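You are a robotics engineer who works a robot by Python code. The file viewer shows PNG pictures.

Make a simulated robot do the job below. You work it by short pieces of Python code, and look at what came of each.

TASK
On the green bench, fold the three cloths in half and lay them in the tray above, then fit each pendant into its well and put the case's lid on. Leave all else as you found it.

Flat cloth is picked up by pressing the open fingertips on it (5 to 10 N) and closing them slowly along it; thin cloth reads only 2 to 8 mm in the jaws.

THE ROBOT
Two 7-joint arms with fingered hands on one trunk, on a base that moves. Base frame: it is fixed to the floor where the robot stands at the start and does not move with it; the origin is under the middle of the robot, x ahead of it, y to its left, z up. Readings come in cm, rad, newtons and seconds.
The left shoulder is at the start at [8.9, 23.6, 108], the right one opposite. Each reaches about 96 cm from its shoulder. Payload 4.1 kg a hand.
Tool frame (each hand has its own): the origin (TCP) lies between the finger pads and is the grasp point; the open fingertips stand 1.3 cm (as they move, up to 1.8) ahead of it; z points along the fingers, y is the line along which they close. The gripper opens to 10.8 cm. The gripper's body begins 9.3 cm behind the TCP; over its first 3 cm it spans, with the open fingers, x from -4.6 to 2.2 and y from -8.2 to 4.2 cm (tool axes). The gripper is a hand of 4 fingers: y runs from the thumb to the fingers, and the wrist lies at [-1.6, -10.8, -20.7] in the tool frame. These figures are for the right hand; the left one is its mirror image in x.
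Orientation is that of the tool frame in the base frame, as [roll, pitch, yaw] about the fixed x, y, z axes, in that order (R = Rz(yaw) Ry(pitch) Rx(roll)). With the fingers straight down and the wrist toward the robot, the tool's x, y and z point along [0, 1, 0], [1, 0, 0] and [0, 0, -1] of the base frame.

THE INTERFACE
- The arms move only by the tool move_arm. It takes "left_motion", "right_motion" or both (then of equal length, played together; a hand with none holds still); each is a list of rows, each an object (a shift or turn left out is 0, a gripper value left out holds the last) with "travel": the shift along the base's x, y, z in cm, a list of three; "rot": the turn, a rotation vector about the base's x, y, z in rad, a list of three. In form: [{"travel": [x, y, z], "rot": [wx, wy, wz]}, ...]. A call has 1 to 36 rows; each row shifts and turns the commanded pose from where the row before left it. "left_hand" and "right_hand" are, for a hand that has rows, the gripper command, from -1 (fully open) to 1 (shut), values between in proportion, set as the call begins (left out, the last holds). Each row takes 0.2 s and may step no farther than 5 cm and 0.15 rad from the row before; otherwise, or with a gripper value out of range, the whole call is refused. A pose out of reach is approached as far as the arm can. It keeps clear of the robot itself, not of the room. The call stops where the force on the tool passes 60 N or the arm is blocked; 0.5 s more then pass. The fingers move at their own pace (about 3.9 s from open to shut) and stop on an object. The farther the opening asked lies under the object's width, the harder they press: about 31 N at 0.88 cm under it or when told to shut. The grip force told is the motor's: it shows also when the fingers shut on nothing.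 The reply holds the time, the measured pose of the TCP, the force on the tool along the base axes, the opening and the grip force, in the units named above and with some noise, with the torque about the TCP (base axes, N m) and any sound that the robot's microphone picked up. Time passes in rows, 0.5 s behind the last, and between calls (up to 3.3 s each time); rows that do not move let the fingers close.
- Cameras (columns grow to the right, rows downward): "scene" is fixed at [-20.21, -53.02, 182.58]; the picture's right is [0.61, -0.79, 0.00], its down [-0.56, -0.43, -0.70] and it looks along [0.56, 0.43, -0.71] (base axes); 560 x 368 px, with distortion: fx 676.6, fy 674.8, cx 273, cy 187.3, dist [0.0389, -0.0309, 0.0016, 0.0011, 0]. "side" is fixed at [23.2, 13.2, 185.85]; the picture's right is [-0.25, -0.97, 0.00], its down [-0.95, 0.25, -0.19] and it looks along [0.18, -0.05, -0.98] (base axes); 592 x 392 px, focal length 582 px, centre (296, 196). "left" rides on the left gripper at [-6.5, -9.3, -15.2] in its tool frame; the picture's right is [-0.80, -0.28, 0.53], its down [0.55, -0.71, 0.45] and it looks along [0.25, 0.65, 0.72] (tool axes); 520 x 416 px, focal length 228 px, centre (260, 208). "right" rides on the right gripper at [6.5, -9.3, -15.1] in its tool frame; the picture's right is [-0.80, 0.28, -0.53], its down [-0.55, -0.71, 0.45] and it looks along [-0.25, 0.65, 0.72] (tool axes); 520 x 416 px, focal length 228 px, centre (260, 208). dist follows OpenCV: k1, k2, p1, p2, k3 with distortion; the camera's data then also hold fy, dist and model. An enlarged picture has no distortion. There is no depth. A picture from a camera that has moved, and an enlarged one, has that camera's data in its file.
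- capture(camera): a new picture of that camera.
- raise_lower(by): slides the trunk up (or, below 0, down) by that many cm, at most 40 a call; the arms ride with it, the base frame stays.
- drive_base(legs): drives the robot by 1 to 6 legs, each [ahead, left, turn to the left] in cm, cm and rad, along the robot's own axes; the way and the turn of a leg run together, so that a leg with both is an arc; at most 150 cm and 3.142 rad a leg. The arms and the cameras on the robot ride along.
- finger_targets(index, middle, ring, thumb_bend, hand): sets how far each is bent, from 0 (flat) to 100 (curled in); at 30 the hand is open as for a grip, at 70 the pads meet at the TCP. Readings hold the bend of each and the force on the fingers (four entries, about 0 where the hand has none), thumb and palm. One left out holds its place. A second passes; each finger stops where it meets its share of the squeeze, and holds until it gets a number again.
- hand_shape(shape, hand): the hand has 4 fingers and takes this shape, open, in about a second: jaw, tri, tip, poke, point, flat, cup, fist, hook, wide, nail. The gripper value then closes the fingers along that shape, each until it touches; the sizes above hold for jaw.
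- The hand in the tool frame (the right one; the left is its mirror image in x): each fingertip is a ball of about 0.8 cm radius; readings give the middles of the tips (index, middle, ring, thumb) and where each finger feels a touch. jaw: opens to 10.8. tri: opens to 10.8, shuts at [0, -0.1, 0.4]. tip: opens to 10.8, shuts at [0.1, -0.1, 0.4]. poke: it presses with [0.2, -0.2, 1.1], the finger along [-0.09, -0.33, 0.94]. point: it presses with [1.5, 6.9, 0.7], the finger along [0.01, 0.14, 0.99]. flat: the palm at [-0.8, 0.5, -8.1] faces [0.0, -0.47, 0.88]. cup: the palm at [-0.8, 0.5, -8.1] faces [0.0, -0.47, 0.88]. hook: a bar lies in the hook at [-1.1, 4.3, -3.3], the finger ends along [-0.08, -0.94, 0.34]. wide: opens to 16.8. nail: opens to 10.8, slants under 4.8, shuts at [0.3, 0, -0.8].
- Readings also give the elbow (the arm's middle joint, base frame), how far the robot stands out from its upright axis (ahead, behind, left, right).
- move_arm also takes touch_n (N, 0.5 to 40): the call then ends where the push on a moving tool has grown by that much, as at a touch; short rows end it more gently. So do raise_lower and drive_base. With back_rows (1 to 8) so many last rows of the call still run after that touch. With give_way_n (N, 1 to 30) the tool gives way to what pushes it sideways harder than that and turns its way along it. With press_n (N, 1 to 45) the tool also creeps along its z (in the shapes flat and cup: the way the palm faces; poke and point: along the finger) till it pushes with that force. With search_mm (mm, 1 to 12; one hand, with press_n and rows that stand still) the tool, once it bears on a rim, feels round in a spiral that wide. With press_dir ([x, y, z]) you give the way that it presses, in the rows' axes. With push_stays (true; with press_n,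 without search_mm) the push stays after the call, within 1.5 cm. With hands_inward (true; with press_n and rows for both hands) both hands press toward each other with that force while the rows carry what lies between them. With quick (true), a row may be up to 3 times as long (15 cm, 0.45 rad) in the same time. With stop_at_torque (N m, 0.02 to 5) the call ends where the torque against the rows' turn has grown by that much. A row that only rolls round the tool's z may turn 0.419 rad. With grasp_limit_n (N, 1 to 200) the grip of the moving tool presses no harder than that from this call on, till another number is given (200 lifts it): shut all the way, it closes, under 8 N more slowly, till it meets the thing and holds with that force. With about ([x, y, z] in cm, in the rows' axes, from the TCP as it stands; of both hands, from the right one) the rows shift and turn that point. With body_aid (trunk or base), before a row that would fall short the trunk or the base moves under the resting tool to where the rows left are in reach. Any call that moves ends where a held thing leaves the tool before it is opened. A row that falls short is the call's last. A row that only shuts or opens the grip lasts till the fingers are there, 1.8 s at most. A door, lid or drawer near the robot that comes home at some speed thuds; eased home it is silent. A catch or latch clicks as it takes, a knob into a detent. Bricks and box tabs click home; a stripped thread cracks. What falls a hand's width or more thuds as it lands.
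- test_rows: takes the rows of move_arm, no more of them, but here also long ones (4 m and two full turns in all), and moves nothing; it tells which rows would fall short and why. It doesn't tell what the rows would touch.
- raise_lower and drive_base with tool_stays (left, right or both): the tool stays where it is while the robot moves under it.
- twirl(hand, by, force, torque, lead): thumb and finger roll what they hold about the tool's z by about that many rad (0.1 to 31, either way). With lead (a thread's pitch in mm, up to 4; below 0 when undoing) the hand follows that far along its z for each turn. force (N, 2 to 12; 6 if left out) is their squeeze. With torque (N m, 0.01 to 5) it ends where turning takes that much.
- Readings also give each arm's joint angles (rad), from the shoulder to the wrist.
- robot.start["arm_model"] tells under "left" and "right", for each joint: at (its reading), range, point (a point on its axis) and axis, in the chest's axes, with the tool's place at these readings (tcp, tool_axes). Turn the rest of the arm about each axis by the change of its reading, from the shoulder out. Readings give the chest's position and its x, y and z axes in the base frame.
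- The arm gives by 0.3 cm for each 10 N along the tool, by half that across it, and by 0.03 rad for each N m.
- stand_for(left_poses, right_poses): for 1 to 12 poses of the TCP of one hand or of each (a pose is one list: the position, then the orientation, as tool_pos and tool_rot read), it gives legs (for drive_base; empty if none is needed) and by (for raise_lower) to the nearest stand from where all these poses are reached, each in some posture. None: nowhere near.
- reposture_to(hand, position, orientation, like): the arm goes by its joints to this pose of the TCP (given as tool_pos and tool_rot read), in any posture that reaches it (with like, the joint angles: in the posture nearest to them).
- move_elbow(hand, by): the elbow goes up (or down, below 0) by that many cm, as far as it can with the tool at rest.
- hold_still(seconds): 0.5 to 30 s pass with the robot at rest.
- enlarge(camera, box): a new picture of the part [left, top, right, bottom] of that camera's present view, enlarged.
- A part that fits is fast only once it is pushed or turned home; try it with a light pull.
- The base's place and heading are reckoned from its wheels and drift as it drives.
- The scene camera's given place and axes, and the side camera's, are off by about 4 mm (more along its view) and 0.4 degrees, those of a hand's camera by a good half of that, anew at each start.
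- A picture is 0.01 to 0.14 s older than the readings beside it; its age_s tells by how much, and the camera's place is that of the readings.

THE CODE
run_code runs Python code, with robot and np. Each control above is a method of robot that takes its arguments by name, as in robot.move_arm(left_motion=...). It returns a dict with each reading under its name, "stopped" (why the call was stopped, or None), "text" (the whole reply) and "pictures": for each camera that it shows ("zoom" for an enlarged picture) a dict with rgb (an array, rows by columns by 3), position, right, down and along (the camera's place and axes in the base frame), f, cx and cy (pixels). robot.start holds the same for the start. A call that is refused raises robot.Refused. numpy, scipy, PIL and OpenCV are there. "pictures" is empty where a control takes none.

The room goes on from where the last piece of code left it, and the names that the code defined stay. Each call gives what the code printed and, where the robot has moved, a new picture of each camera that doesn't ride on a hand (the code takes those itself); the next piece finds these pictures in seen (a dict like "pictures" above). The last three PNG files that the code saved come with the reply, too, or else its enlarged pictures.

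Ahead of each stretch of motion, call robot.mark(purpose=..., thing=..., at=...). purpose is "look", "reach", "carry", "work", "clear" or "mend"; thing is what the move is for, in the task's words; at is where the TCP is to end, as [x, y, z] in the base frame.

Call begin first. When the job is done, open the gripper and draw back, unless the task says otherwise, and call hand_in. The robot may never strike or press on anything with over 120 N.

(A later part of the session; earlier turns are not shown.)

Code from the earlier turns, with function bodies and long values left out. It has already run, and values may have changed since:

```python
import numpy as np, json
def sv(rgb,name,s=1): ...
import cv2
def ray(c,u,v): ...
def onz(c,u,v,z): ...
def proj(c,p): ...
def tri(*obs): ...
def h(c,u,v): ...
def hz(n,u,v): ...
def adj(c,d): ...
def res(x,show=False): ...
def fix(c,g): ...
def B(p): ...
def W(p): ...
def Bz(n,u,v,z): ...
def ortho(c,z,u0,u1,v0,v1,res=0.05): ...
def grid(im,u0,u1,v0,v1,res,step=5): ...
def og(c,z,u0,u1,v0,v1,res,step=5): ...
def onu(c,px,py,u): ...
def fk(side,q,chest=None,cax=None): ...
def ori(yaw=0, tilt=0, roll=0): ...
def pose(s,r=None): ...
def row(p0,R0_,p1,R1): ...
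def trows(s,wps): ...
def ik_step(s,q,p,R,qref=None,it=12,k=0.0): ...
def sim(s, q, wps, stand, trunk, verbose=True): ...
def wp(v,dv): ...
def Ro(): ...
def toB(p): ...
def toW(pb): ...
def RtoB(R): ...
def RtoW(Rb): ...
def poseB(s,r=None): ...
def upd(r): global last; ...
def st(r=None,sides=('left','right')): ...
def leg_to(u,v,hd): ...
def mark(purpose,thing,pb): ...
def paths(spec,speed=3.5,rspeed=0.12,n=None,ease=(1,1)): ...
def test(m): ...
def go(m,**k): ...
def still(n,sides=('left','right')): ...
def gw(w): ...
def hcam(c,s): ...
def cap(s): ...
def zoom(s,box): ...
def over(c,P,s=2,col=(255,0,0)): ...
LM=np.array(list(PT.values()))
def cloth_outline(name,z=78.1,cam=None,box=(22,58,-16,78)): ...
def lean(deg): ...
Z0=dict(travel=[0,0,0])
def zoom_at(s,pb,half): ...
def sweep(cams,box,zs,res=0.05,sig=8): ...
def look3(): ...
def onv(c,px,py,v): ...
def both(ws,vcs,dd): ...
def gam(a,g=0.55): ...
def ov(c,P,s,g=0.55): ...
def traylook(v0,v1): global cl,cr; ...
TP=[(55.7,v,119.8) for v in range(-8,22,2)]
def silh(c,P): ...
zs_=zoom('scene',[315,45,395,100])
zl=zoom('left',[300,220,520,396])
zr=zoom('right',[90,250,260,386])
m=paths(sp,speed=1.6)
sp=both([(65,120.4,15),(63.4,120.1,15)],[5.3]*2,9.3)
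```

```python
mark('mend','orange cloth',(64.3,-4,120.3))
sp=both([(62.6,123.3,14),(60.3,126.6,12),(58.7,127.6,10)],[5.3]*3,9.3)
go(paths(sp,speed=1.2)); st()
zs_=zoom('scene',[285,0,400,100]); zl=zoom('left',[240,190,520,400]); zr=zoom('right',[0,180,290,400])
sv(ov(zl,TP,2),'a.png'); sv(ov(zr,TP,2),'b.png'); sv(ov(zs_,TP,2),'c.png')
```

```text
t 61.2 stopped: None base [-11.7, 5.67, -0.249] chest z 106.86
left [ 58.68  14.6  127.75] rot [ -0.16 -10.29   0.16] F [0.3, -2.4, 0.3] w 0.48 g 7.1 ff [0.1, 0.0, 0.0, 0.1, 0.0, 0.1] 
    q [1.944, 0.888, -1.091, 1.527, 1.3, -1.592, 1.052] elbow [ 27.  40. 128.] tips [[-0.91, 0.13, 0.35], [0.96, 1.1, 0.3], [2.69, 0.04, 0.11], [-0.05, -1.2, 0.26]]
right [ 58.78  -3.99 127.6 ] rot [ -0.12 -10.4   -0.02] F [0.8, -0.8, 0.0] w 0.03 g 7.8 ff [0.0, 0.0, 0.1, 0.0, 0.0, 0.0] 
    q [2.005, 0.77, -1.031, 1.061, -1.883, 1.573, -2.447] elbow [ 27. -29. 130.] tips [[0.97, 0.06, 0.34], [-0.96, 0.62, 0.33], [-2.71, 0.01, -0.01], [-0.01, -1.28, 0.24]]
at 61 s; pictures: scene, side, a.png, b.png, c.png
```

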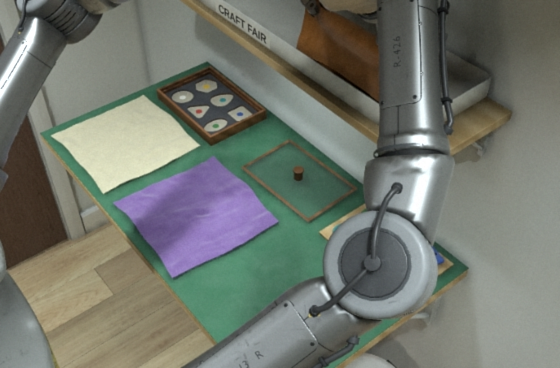

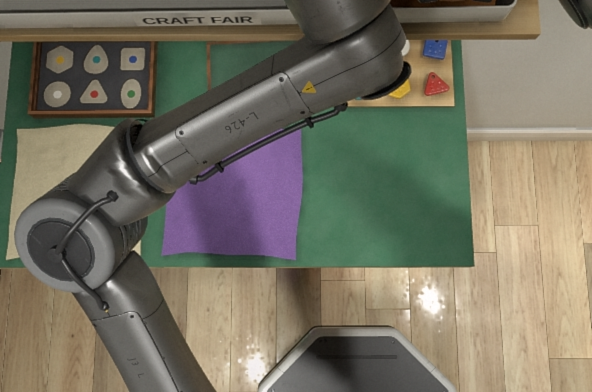

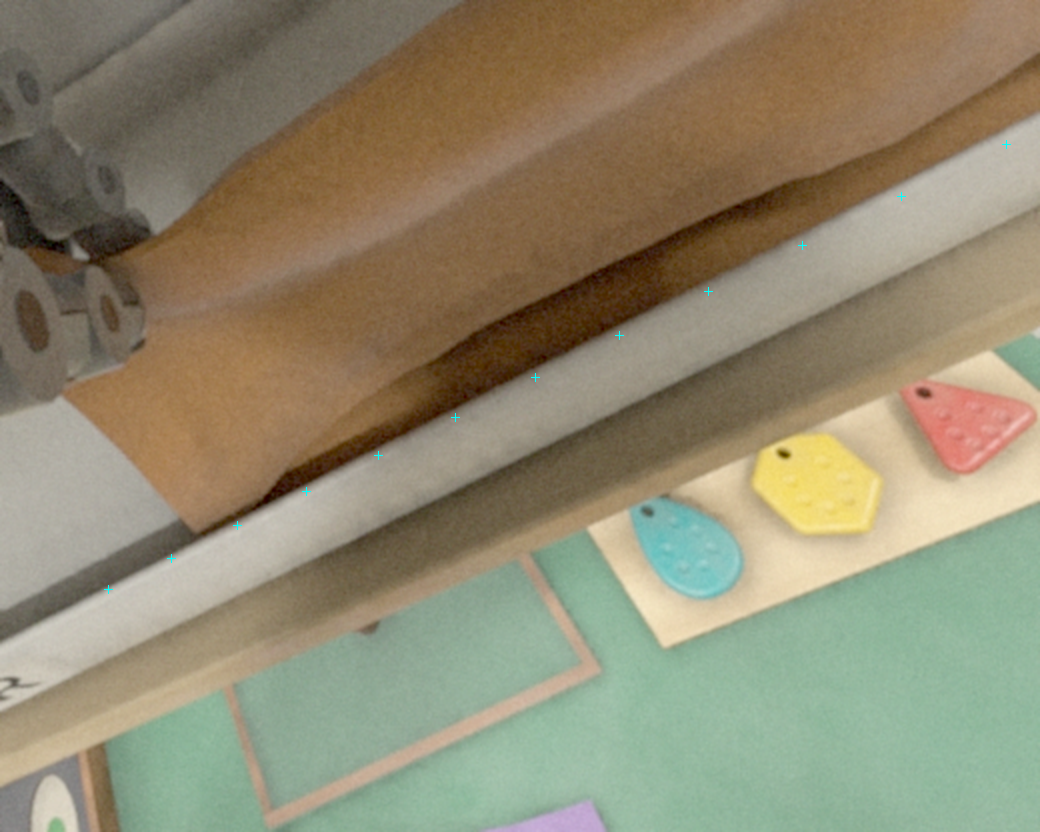

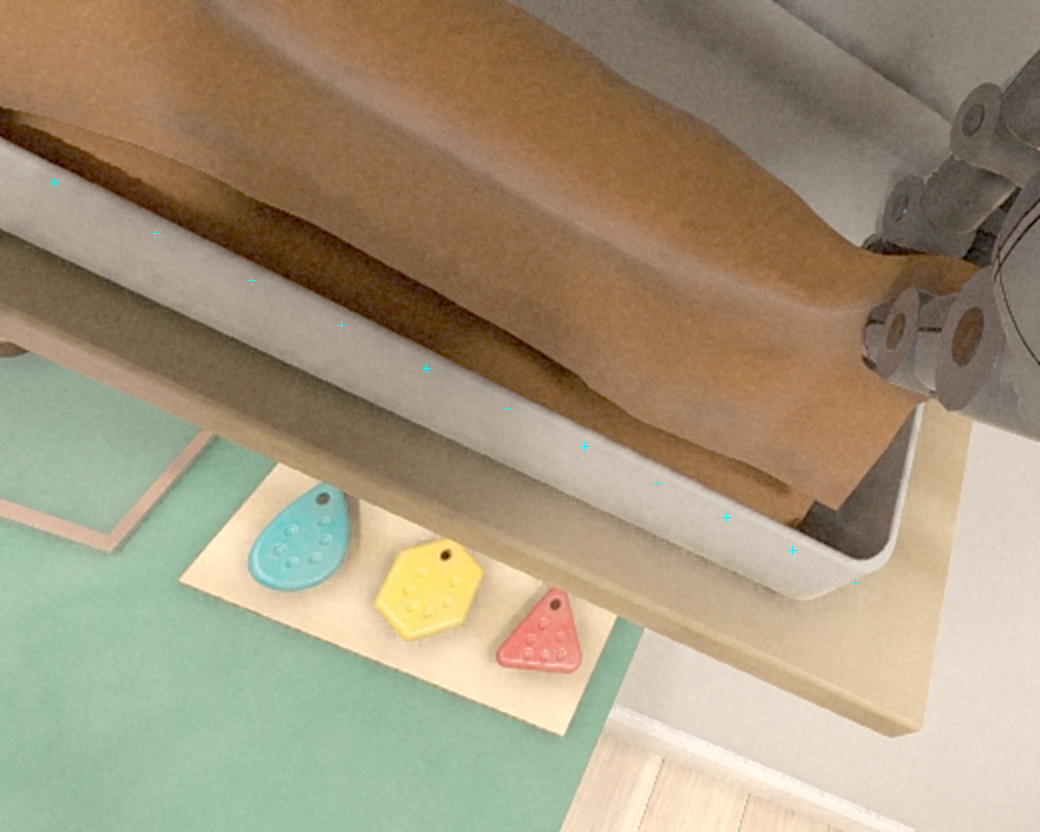

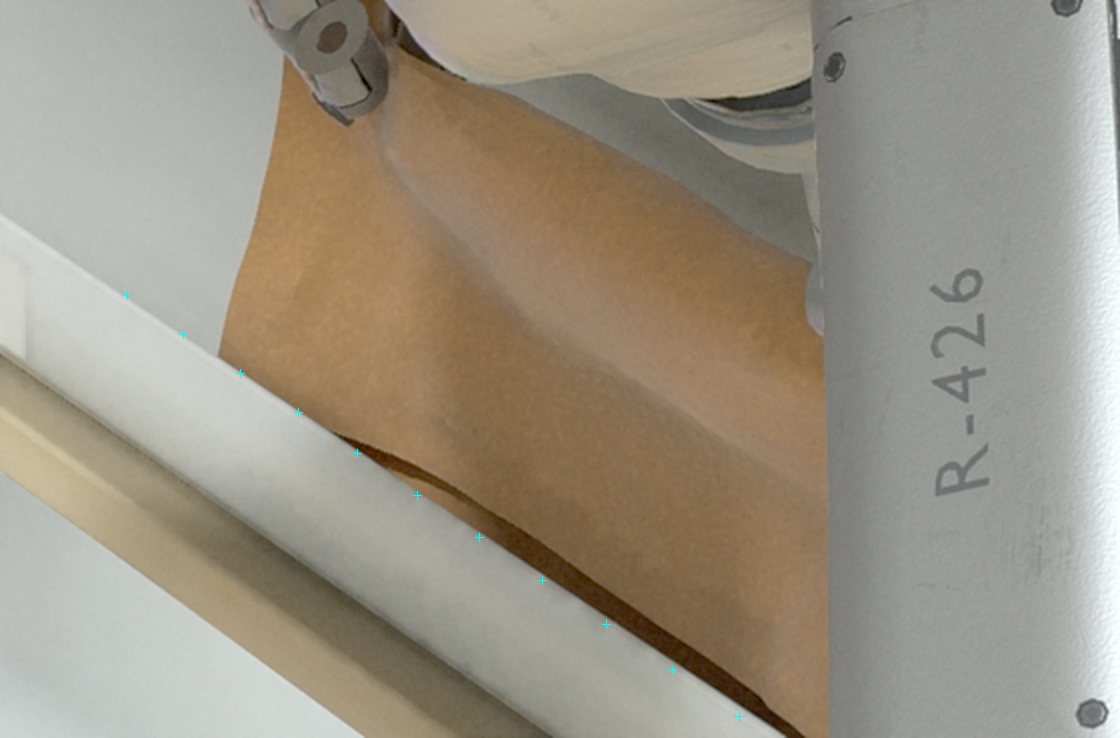

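```python
def curve_tri(c1,px,c2,poly,zr_=(115,128)):
    zz=np.arange(*zr_,0.02); P=np.array([onz(c1,px[0],px[1],z) for z in zz]); q=proj(c2,P); poly=np.array(poly,float)
    dense=np.vstack([np.linspace(a,b,60) for a,b in zip(poly[:-1],poly[1:])])
    dd=np.linalg.norm(q[:,None]-dense[None],axis=2).min(1); i=dd.argmin(); return B(P[i]),round(dd[i],1)
pr=np.array([(0,107),(120,142),(250,200),(400,272),(520,343),(590,385),(640,418),(760,465),(835,510)])/2
pl=np.array([(197,533),(262,495),(340,415),(470,335),(620,255),(810,177),(900,138),(1039,55)])/2
for px in [(400,455),(470,497),(550,552),(660,628),(760,695)]:
    print(px,curve_tri(zs_,np.array(px)/2,zr,pr),curve_tri(zs_,np.array(px)/2,zl,pl))
for c in (zl,zr,zs_): c['rgb']=gam(c['rgb'],.6)
def orthoV(c,u,v0,v1,z0,z1,res=0.05):
    V,Zz=np.meshgrid(np.arange(v1,v0,-res),np.arange(z1,z0,-res)); P=W(np.stack([np.full(V.size,u),V.ravel(),Zz.ravel()],1)); q=proj(c,P).astype(np.float32)
    return cv2.remap(np.asarray(c['rgb']).astype(np.uint8),q[:,0].reshape(V.shape),q[:,1].reshape(V.shape),cv2.INTER_CUBIC)
us=np.arange(55.5,62,0.1); sc=[]
for u in us:
    ims=[]
    for c in (zl,zr,zs_):
        g=orthoV(c,u,2,13,116,130)[...,0].astype(np.float32); g=cv2.GaussianBlur(g,(0,0),1.5)-cv2.GaussianBlur(g,(0,0),6); ims.append(g/np.sqrt(cv2.GaussianBlur(g*g,(0,0),10)+1e-3))
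    sc.append(cv2.GaussianBlur(ims[0]*ims[1]+ims[0]*ims[2]+ims[1]*ims[2],(0,0),sigmaX=25,sigmaY=6))
sc=np.array(sc); outs=[]
for v in (11,8,5):
    a=np.clip(sc[:,:,int((13-v)/.05)].T/1.0,0,1)*255; a=cv2.cvtColor(cv2.resize(a.astype(np.uint8),(len(us)*5,700)),cv2.COLOR_GRAY2RGB)
    for u in range(56,62): cv2.putText(a,str(u),(int((u-55.5)*50),12),0,.4,(255,255,0),1)
    for z in range(118,130,2): cv2.putText(a,str(z),(0,int((130-z)*50)),0,.4,(255,255,0),1)
    outs.append(a)
sv(np.hstack(outs),'a.png')
```

```text
(400, 455) (array([ 57.61,  12.65, 118.58]), np.float64(0.3)) (array([ 57.49,  12.52, 118.7 ]), np.float64(0.1))
(470, 497) (array([ 57.8 ,  10.51, 118.54]), np.float64(0.3)) (array([ 57.66,  10.37, 118.68]), np.float64(0.2))
(550, 552) (array([ 58.09,   8.18, 118.24]), np.float64(0.1)) (array([ 57.93,   8.02, 118.4 ]), np.float64(0.3))
(660, 628) (array([ 58.15,   4.73, 118.16]), np.float64(0.2)) (array([ 58.02,   4.62, 118.28]), np.float64(0.2))
(760, 695) (array([ 57.71,   1.27, 118.62]), np.float64(0.1)) (array([ 57.25,   0.86, 119.08]), np.float64(0.3))
at 61 s; pictures: a.png
```

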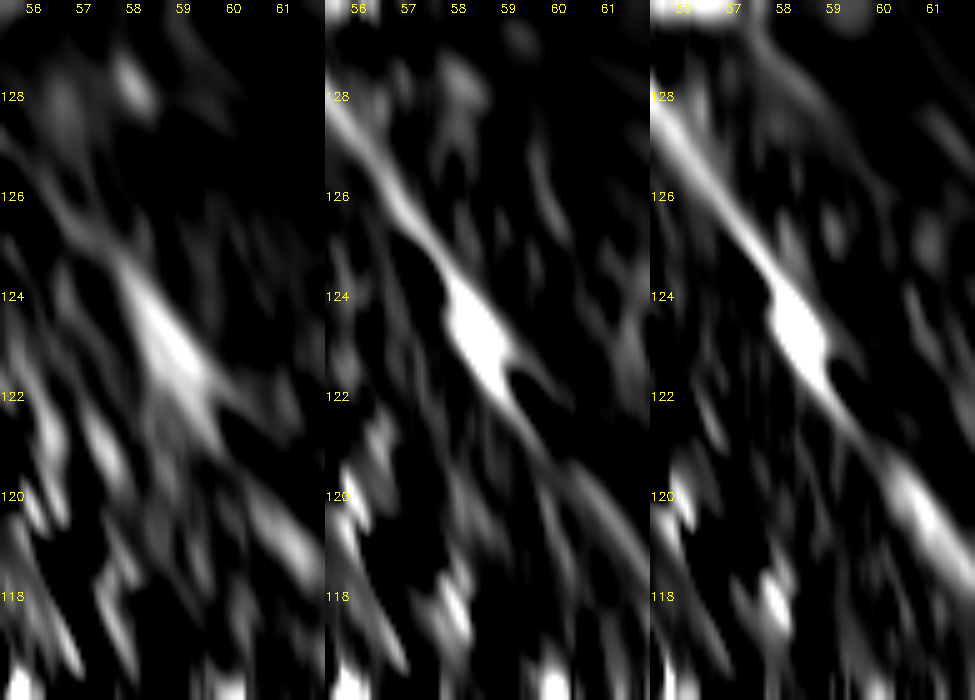

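```python
mark('carry','orange cloth',(65.3,-4,120.6))
sp=both([(58.9,126.7,10),(60.6,125.7,11),(62.6,123.5,12),(65.3,120.6,12)],[5.3]*4,9.3)
go(paths(sp,speed=1.0)); st()
traylook(-12,22); sv(gam(zoom('scene',[300,20,420,120])['rgb'],.6),'c.png',2)
```

```text
t 64.1 stopped: None base [-11.7, 5.67, -0.249] chest z 106.86
left [ 65.21  14.59 120.56] rot [ -0.14 -11.78  -0.24] F [0.2, -2.0, -0.2] w 0.54 g 7.1 ff [0.0, 0.1, 0.0, 0.1, 0.0, 0.0] 
    q [1.817, 0.833, -1.134, 1.468, 1.166, -1.443, 1.031] elbow [ 29.  40. 124.] tips [[-0.91, 0.13, 0.35], [0.96, 1.1, 0.3], [2.69, 0.04, 0.11], [-0.03, -1.14, 0.21]]
right [ 65.2   -3.97 120.61] rot [  0.01 -11.49   0.09] F [-2.3, 0.2, 1.0] w 0.1 g 7.2 ff [0.0, 0.1, 0.0, 0.0, 0.0, 0.1] 
    q [1.897, 0.721, -1.07, 1.0, -1.943, 1.414, -2.464] elbow [ 30. -29. 126.] tips [[0.97, 0.06, 0.34], [-0.96, 0.62, 0.33], [-2.71, 0.01, -0.01], [-0.01, -1.28, 0.24]]
at 64 s; pictures: scene, side, a.png, b.png, c.png
```

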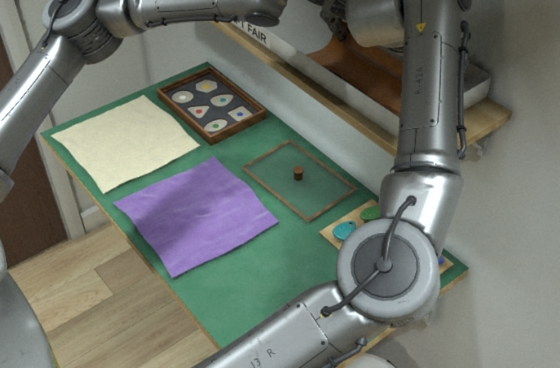

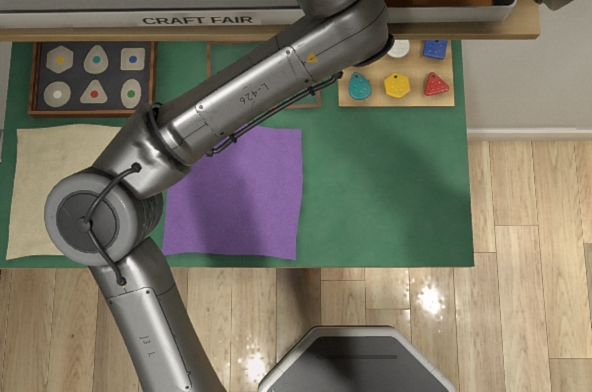

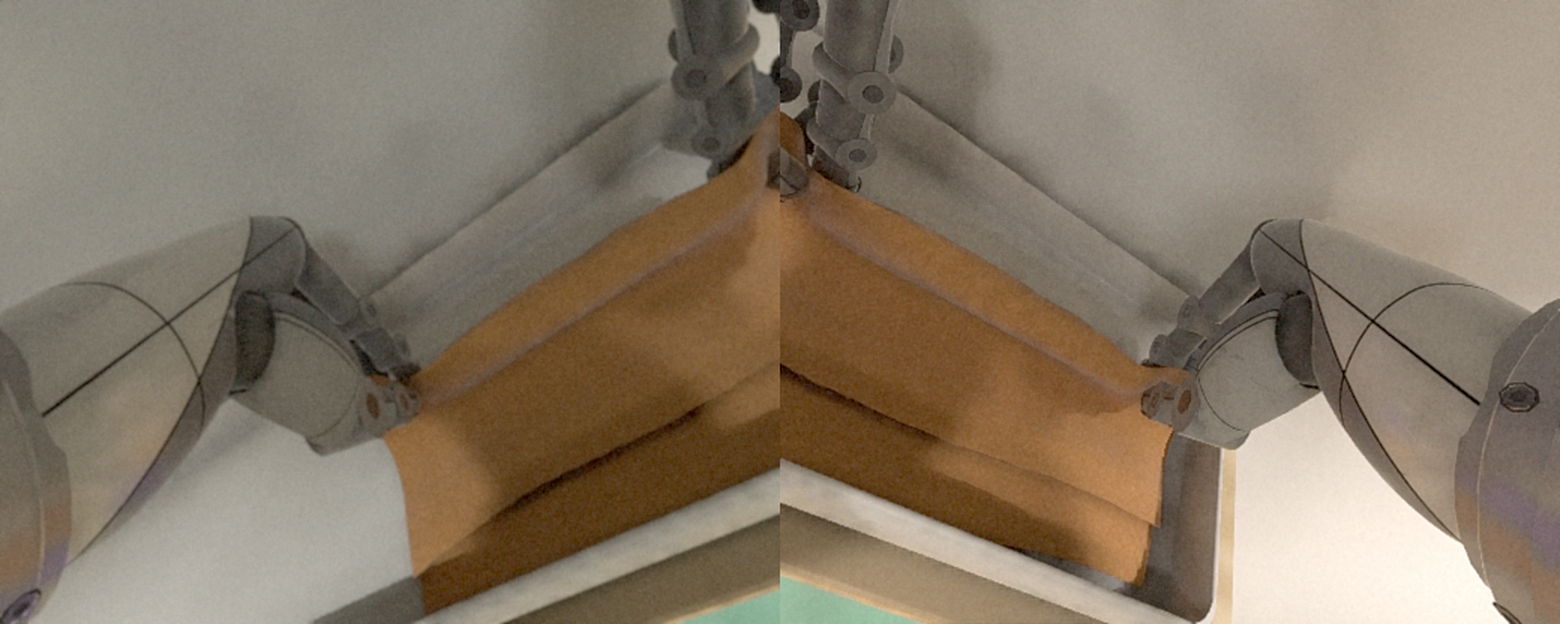

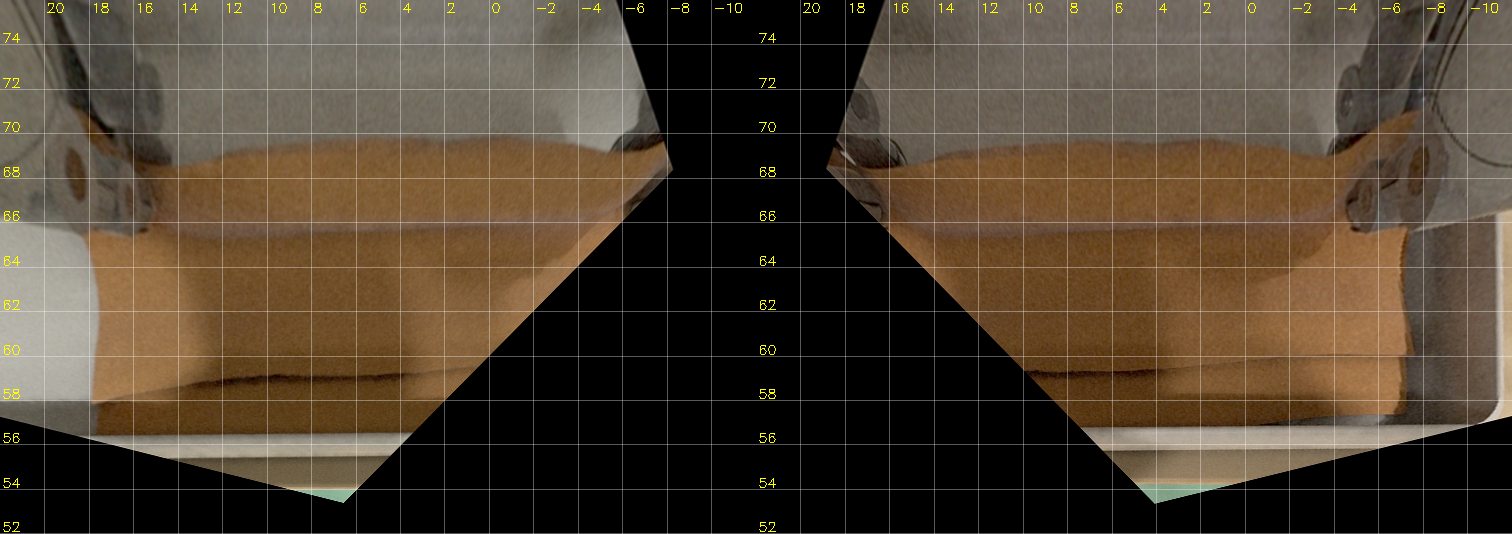

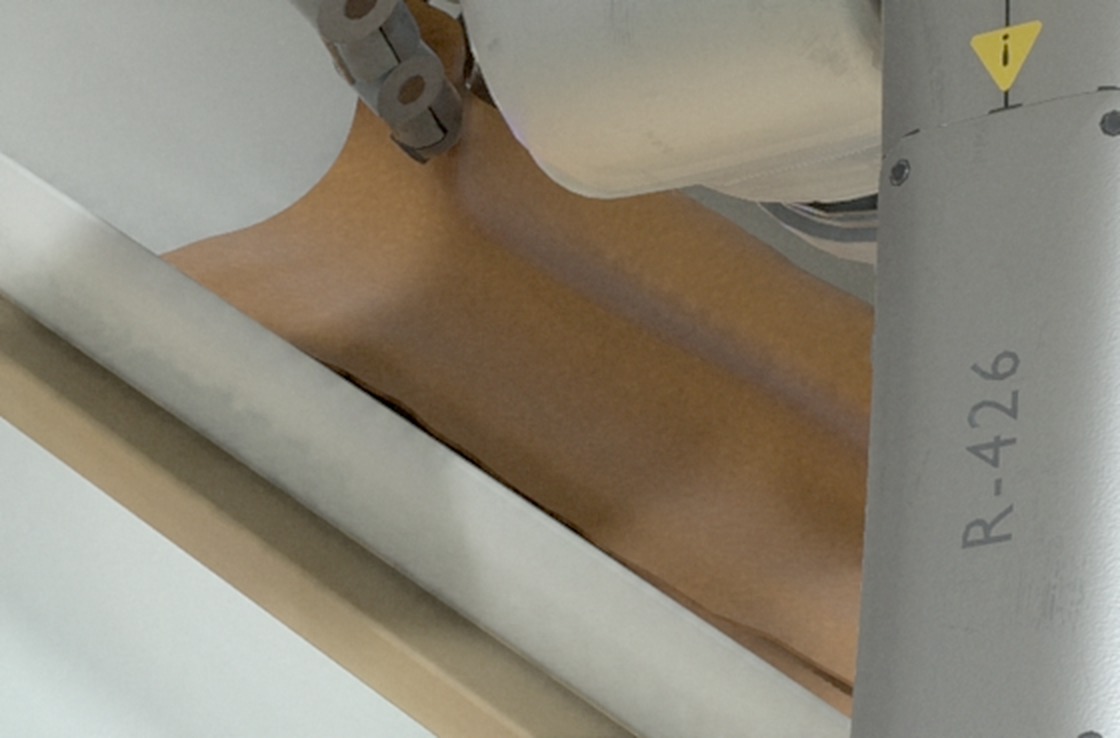

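```python
mark('clear','orange cloth',(64,-4,126))
sp=both([(67.2,119.9,12)],[5.3],9.3); m=paths(sp,n=5,ease=(0,0))
for k in m: m[k]=[Z0]+m[k]
go(m,left_hand=gw(3),right_hand=gw(3)); st()
traylook(-12,22); sv(gam(zoom('scene',[300,20,420,120])['rgb'],.6),'c.png',2)
```

```text
t 66.6 stopped: None base [-11.7, 5.67, -0.249] chest z 106.82
left [ 67.25  14.63 119.9 ] rot [  0.31 -12.01   0.23] F [1.4, 0.7, 0.8] w 2.98 g 0.1 ff [0.0, 0.1, 0.1, 0.0, 0.1, 0.1] 
    q [1.826, 0.801, -1.171, 1.391, 1.161, -1.401, 1.005] elbow [ 30.  38. 124.] tips [[-0.89, 2.14, 0.39], [1.03, 2.16, 0.39], [2.85, 2.32, 0.04], [0.14, -2.33, 0.2]]
right [ 67.19  -3.98 119.88] rot [  0.11 -12.12  -0.04] F [-1.6, 0.4, 0.7] w 2.92 g 0.0 ff [0.0, 0.0, 0.0, 0.0, 0.0, 0.0] 
    q [1.888, 0.689, -1.073, 0.93, -1.955, 1.37, -2.498] elbow [ 30. -28. 125.] tips [[0.85, 2.31, 0.36], [-0.94, 2.32, 0.32], [-2.75, 2.3, 0.0], [-0.06, -2.45, 0.24]]
at 67 s; pictures: scene, side, a.png, b.png, c.png
```

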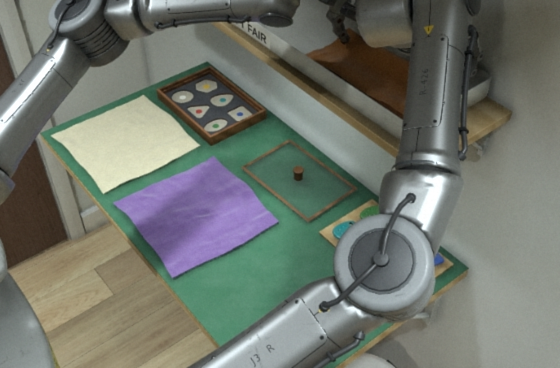

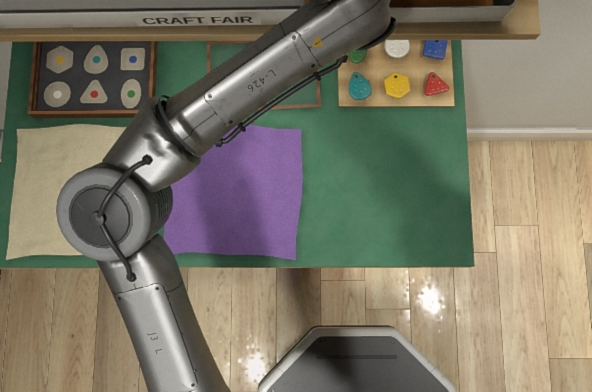

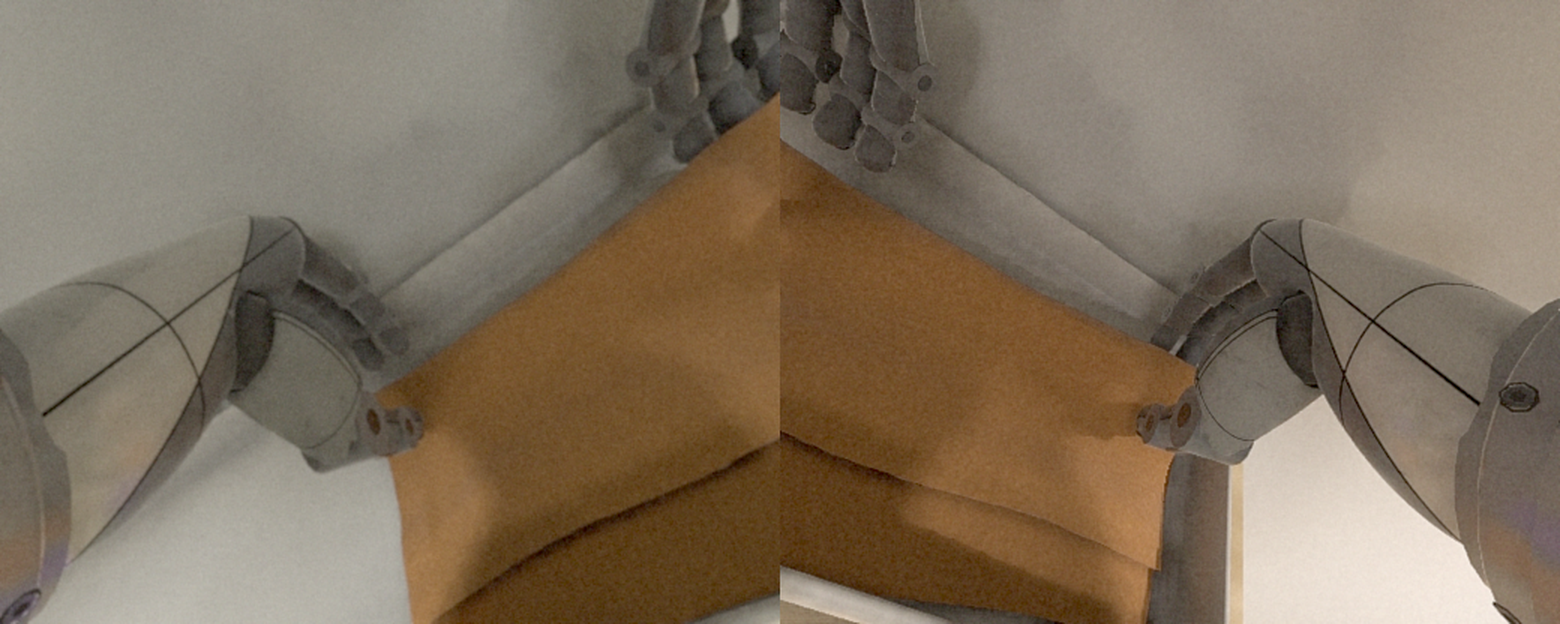

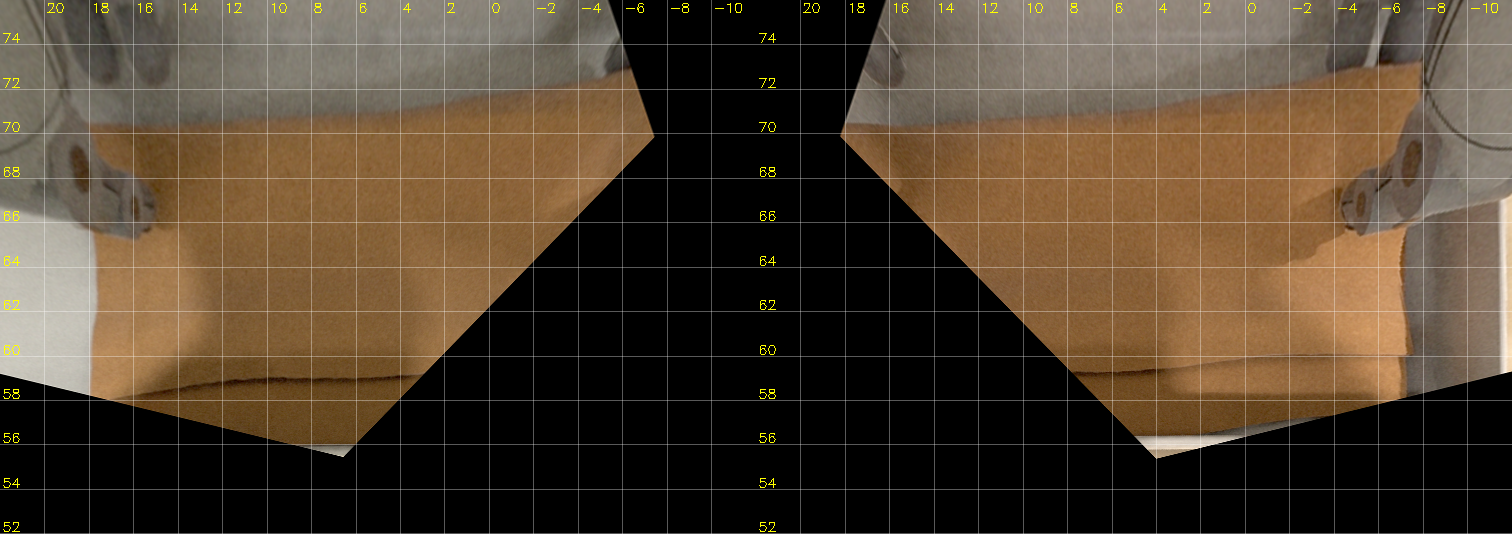

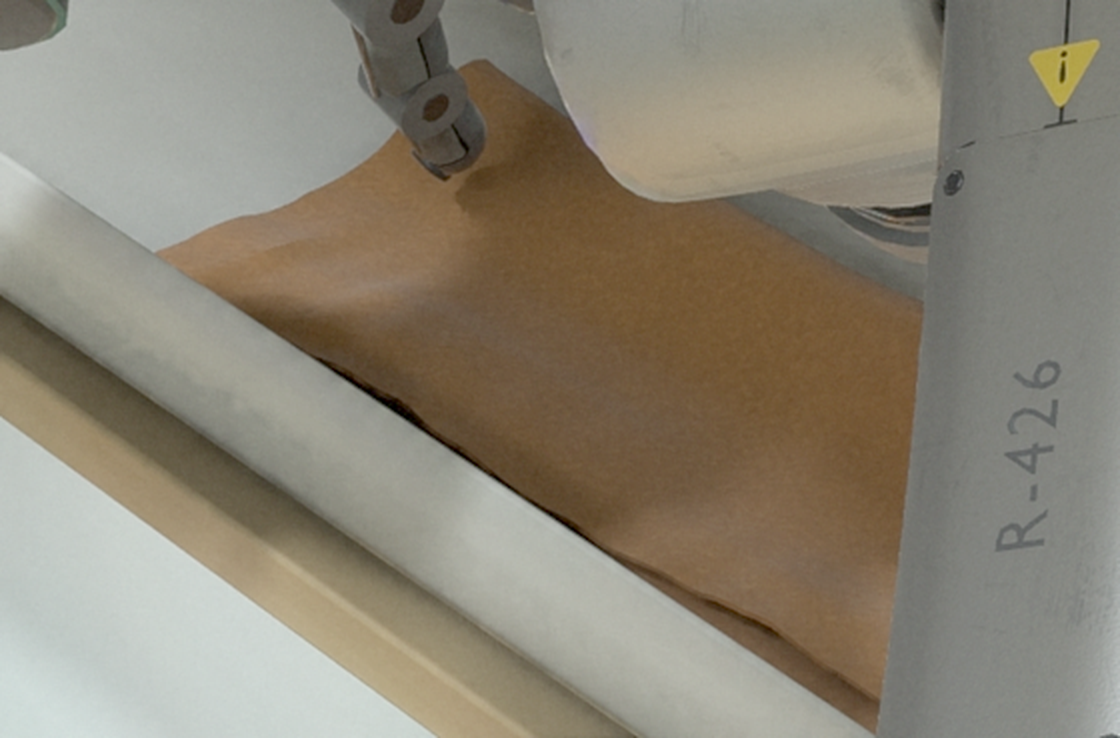

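```python
sp=both([(67.2,123.5,12),(64,127.5,10)],[5.3]*2,9.3)
go(paths(sp,speed=2.0)); st()
traylook(-12,22); sv(gam(zoom('scene',[300,10,510,150])['rgb'],.6),'c.png',2)
```

```text
t 68.3 stopped: None base [-11.7, 5.67, -0.249] chest z 106.82
left [ 64.06  14.68 127.46] rot [ -0.43 -10.17  -0.28] F [0.0, 0.4, 1.5] w 2.98 g 0.0 ff [0.1, 0.0, 0.1, 0.0, 0.0, 0.0] 
    q [1.939, 0.789, -1.107, 1.297, 1.262, -1.52, 0.916] elbow [ 28.  37. 128.] tips [[-0.89, 2.14, 0.39], [1.03, 2.16, 0.39], [2.85, 2.32, 0.04], [0.14, -2.33, 0.2]]
right [ 64.04  -3.98 127.44] rot [ -0.11 -10.     0.04] F [-0.7, -0.4, -0.7] w 2.92 g 0.0 ff [0.0, 0.0, 0.0, 0.1, 0.0, 0.0] 
    q [2.016, 0.67, -1.052, 0.798, -1.895, 1.487, -2.597] elbow [ 29. -26. 130.] tips [[0.85, 2.31, 0.36], [-0.94, 2.32, 0.32], [-2.75, 2.3, 0.0], [-0.06, -2.45, 0.24]]
at 68 s; pictures: scene, side, a.png, b.png, c.png
```

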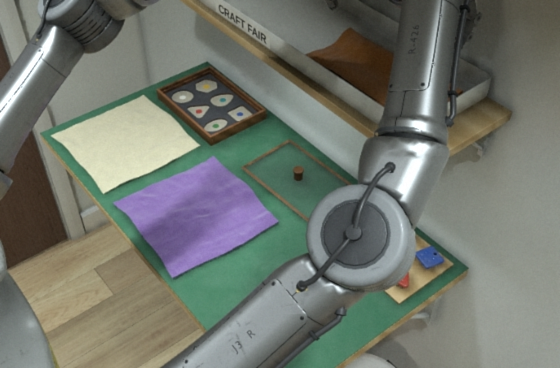

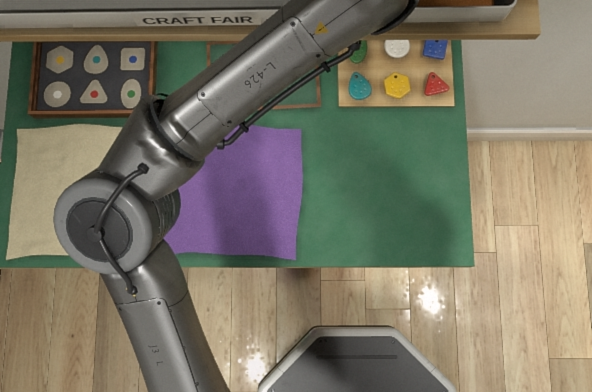

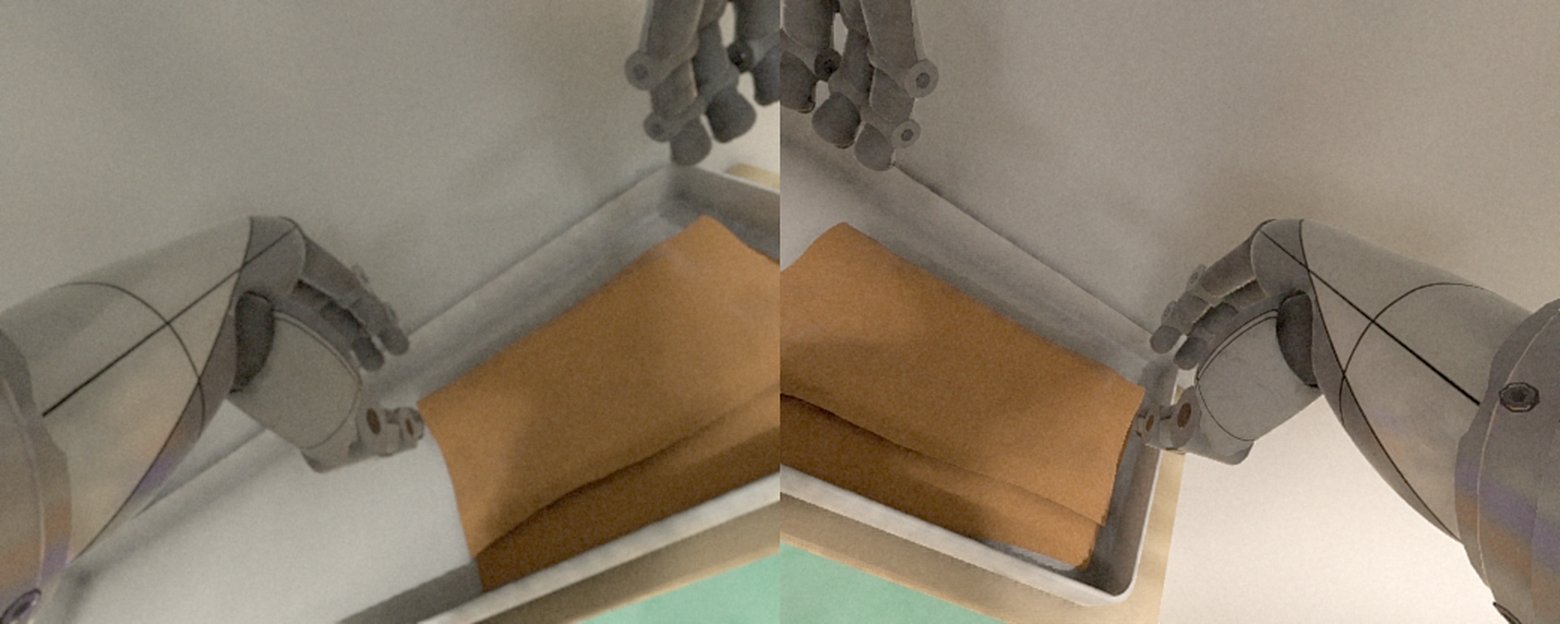

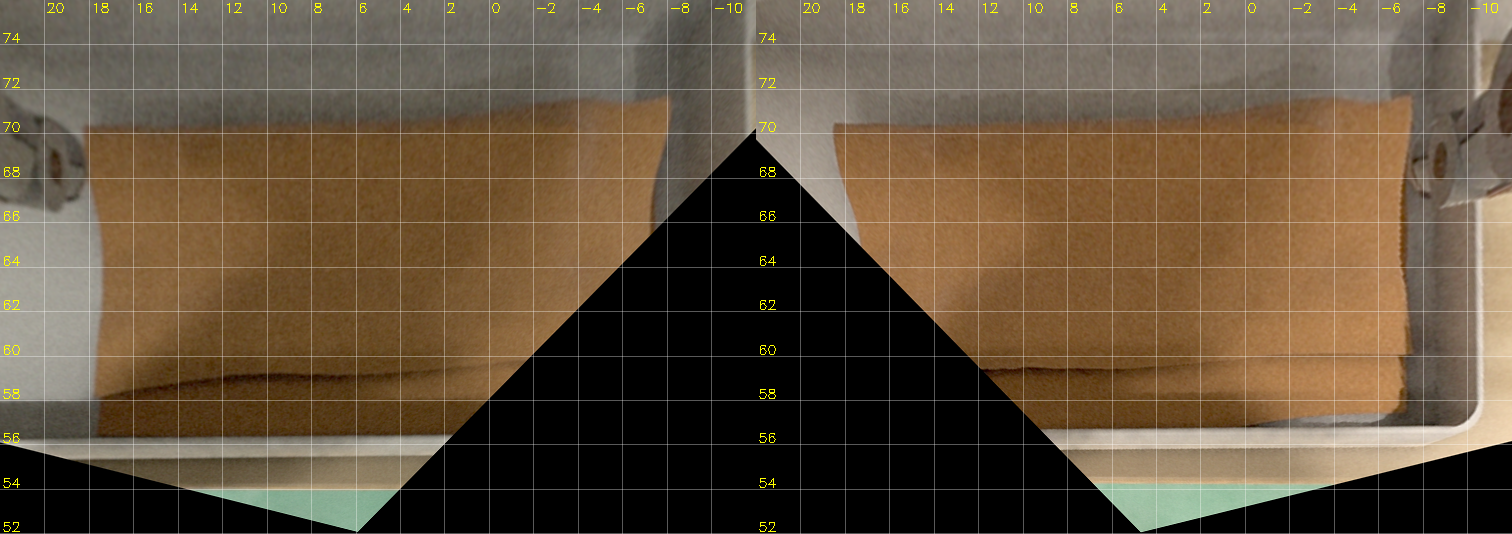

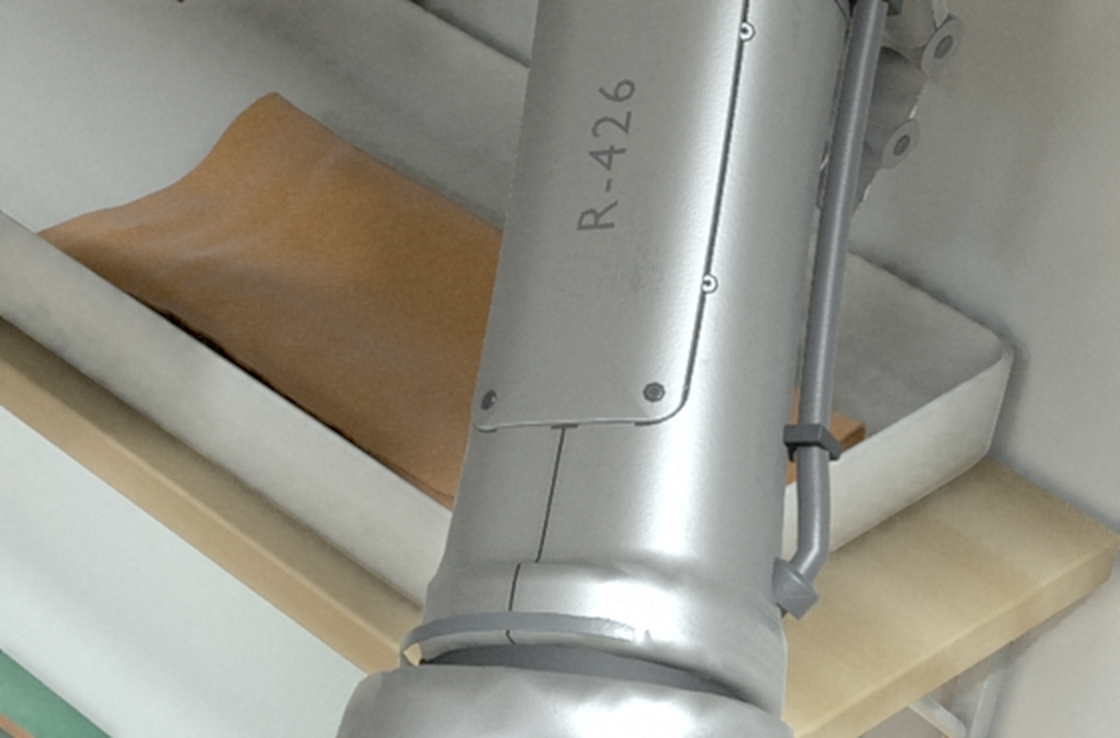

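```python
cloth_outline('purple')
sp=both([(55,127.3,7),(46,124.5,3),(43.3,115,1),(42,100,0.6),(41.3,84,0.6)],[5,4.5,4,3.5,3],9.2)
m=paths(sp,speed=3.8); test(m)
mark('reach','purple cloth',(41.3,21.6,79.3))
go(m,left_hand=gw(8.8),right_hand=gw(8.8)); st()
upd(robot.drive_base(legs=[leg_to(-13,30.7,0)])); st()
cl=cap('left'); cr=cap('right')
sv(np.hstack([over(cl,LM),over(cr,LM)]),'a.png',0.75)
a=og(cl,78.1,24,60,14,48,0.06,2); b=og(cr,78.1,24,60,14,48,0.06,2); sv(np.hstack([a,b]),'b.png')
sv(gam(zoom('scene',[300,10,510,150])['rgb'],.7),'c.png',2)
```

```text
v 42.5 far 34.00 near 30.45 mid 32.23
v 40.1 far 42.65 near 29.40 mid 36.02
v 37.8 far 44.85 near 29.50 mid 37.17
v 35.4 far 48.55 near 29.30 mid 38.92
v 33.1 far 49.55 near 29.15 mid 39.35
v 30.7 far 51.20 near 29.00 mid 40.10
v 28.3 far 53.70 near 29.00 mid 41.35
v 26.0 far 53.90 near 28.90 mid 41.40
v 23.6 far 53.50 near 28.75 mid 41.12
v 21.3 far 53.35 near 28.30 mid 40.83
v 18.9 far 53.25 near 31.25 mid 42.25
u 30 v 42.15 18.95 mid 30.55
u 35 v 41.80 18.60 mid 30.20
u 41.2 v 41.45 17.70 mid 29.57
u 47 v 36.40 17.80 mid 27.10
u 52 v 29.75 17.90 mid 23.82
rows 17 every row is in reach
t 72.8 stopped: None base [-11.7, 5.67, -0.249] chest z 107.09
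left [41.28 12.1  84.02] rot [ 0.17 -0.72  0.09] F [-0.4, 0.9, 2.7] w 9.08 g 0.0 ff [0.0, 0.0, 0.0, 0.0, 0.0, 0.0] 
    q [1.295, 0.918, -1.428, 2.416, 0.702, -1.585, 1.812] elbow [ 28.  48. 106.] tips [[-0.87, 5.09, 0.55], [1.02, 5.26, 0.33], [2.81, 5.21, -0.01], [0.61, -5.27, 0.3]]
right [41.36 -6.21 84.05] rot [ 0.12 -0.78  0.09] F [0.3, -0.3, 1.6] w 8.6 g 0.2 ff [0.0, 0.0, 0.0, 0.0, 0.0, 0.0] 
    q [1.414, 0.923, -1.276, 2.122, -2.211, 1.466, -1.606] elbow [ 29. -41. 111.] tips [[0.83, 5.08, 0.36], [-0.97, 5.19, 0.41], [-2.69, 5.23, -0.04], [-0.6, -5.18, 0.2]]
t 75.1 stopped: None base [-4.97, 33.28, -0.249] chest z 107.09
left [41.06 40.12 84.01] rot [ 0.17 -0.72  0.14] F [-1.0, 0.9, 2.3] w 9.08 g 0.1 ff [0.0, 0.0, 0.0, 0.0, 0.1, 0.0] 
    q [1.293, 0.92, -1.428, 2.416, 0.702, -1.583, 1.812] elbow [ 28.  76. 106.] tips [[-0.87, 5.09, 0.55], [1.02, 5.26, 0.33], [2.81, 5.21, -0.01], [0.61, -5.27, 0.3]]
right [41.19 21.72 84.07] rot [ 0.12 -0.78  0.14] F [-1.1, -1.0, -0.9] w 8.6 g 0.0 ff [0.0, 0.0, 0.1, 0.1, 0.0, 0.0] 
    q [1.414, 0.923, -1.276, 2.122, -2.211, 1.464, -1.606] elbow [ 29. -13. 111.] tips [[0.83, 5.08, 0.36], [-0.97, 5.19, 0.41], [-2.69, 5.23, -0.04], [-0.6, -5.18, 0.2]]
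at 75 s; pictures: scene, side, a.png, b.png, c.png
```

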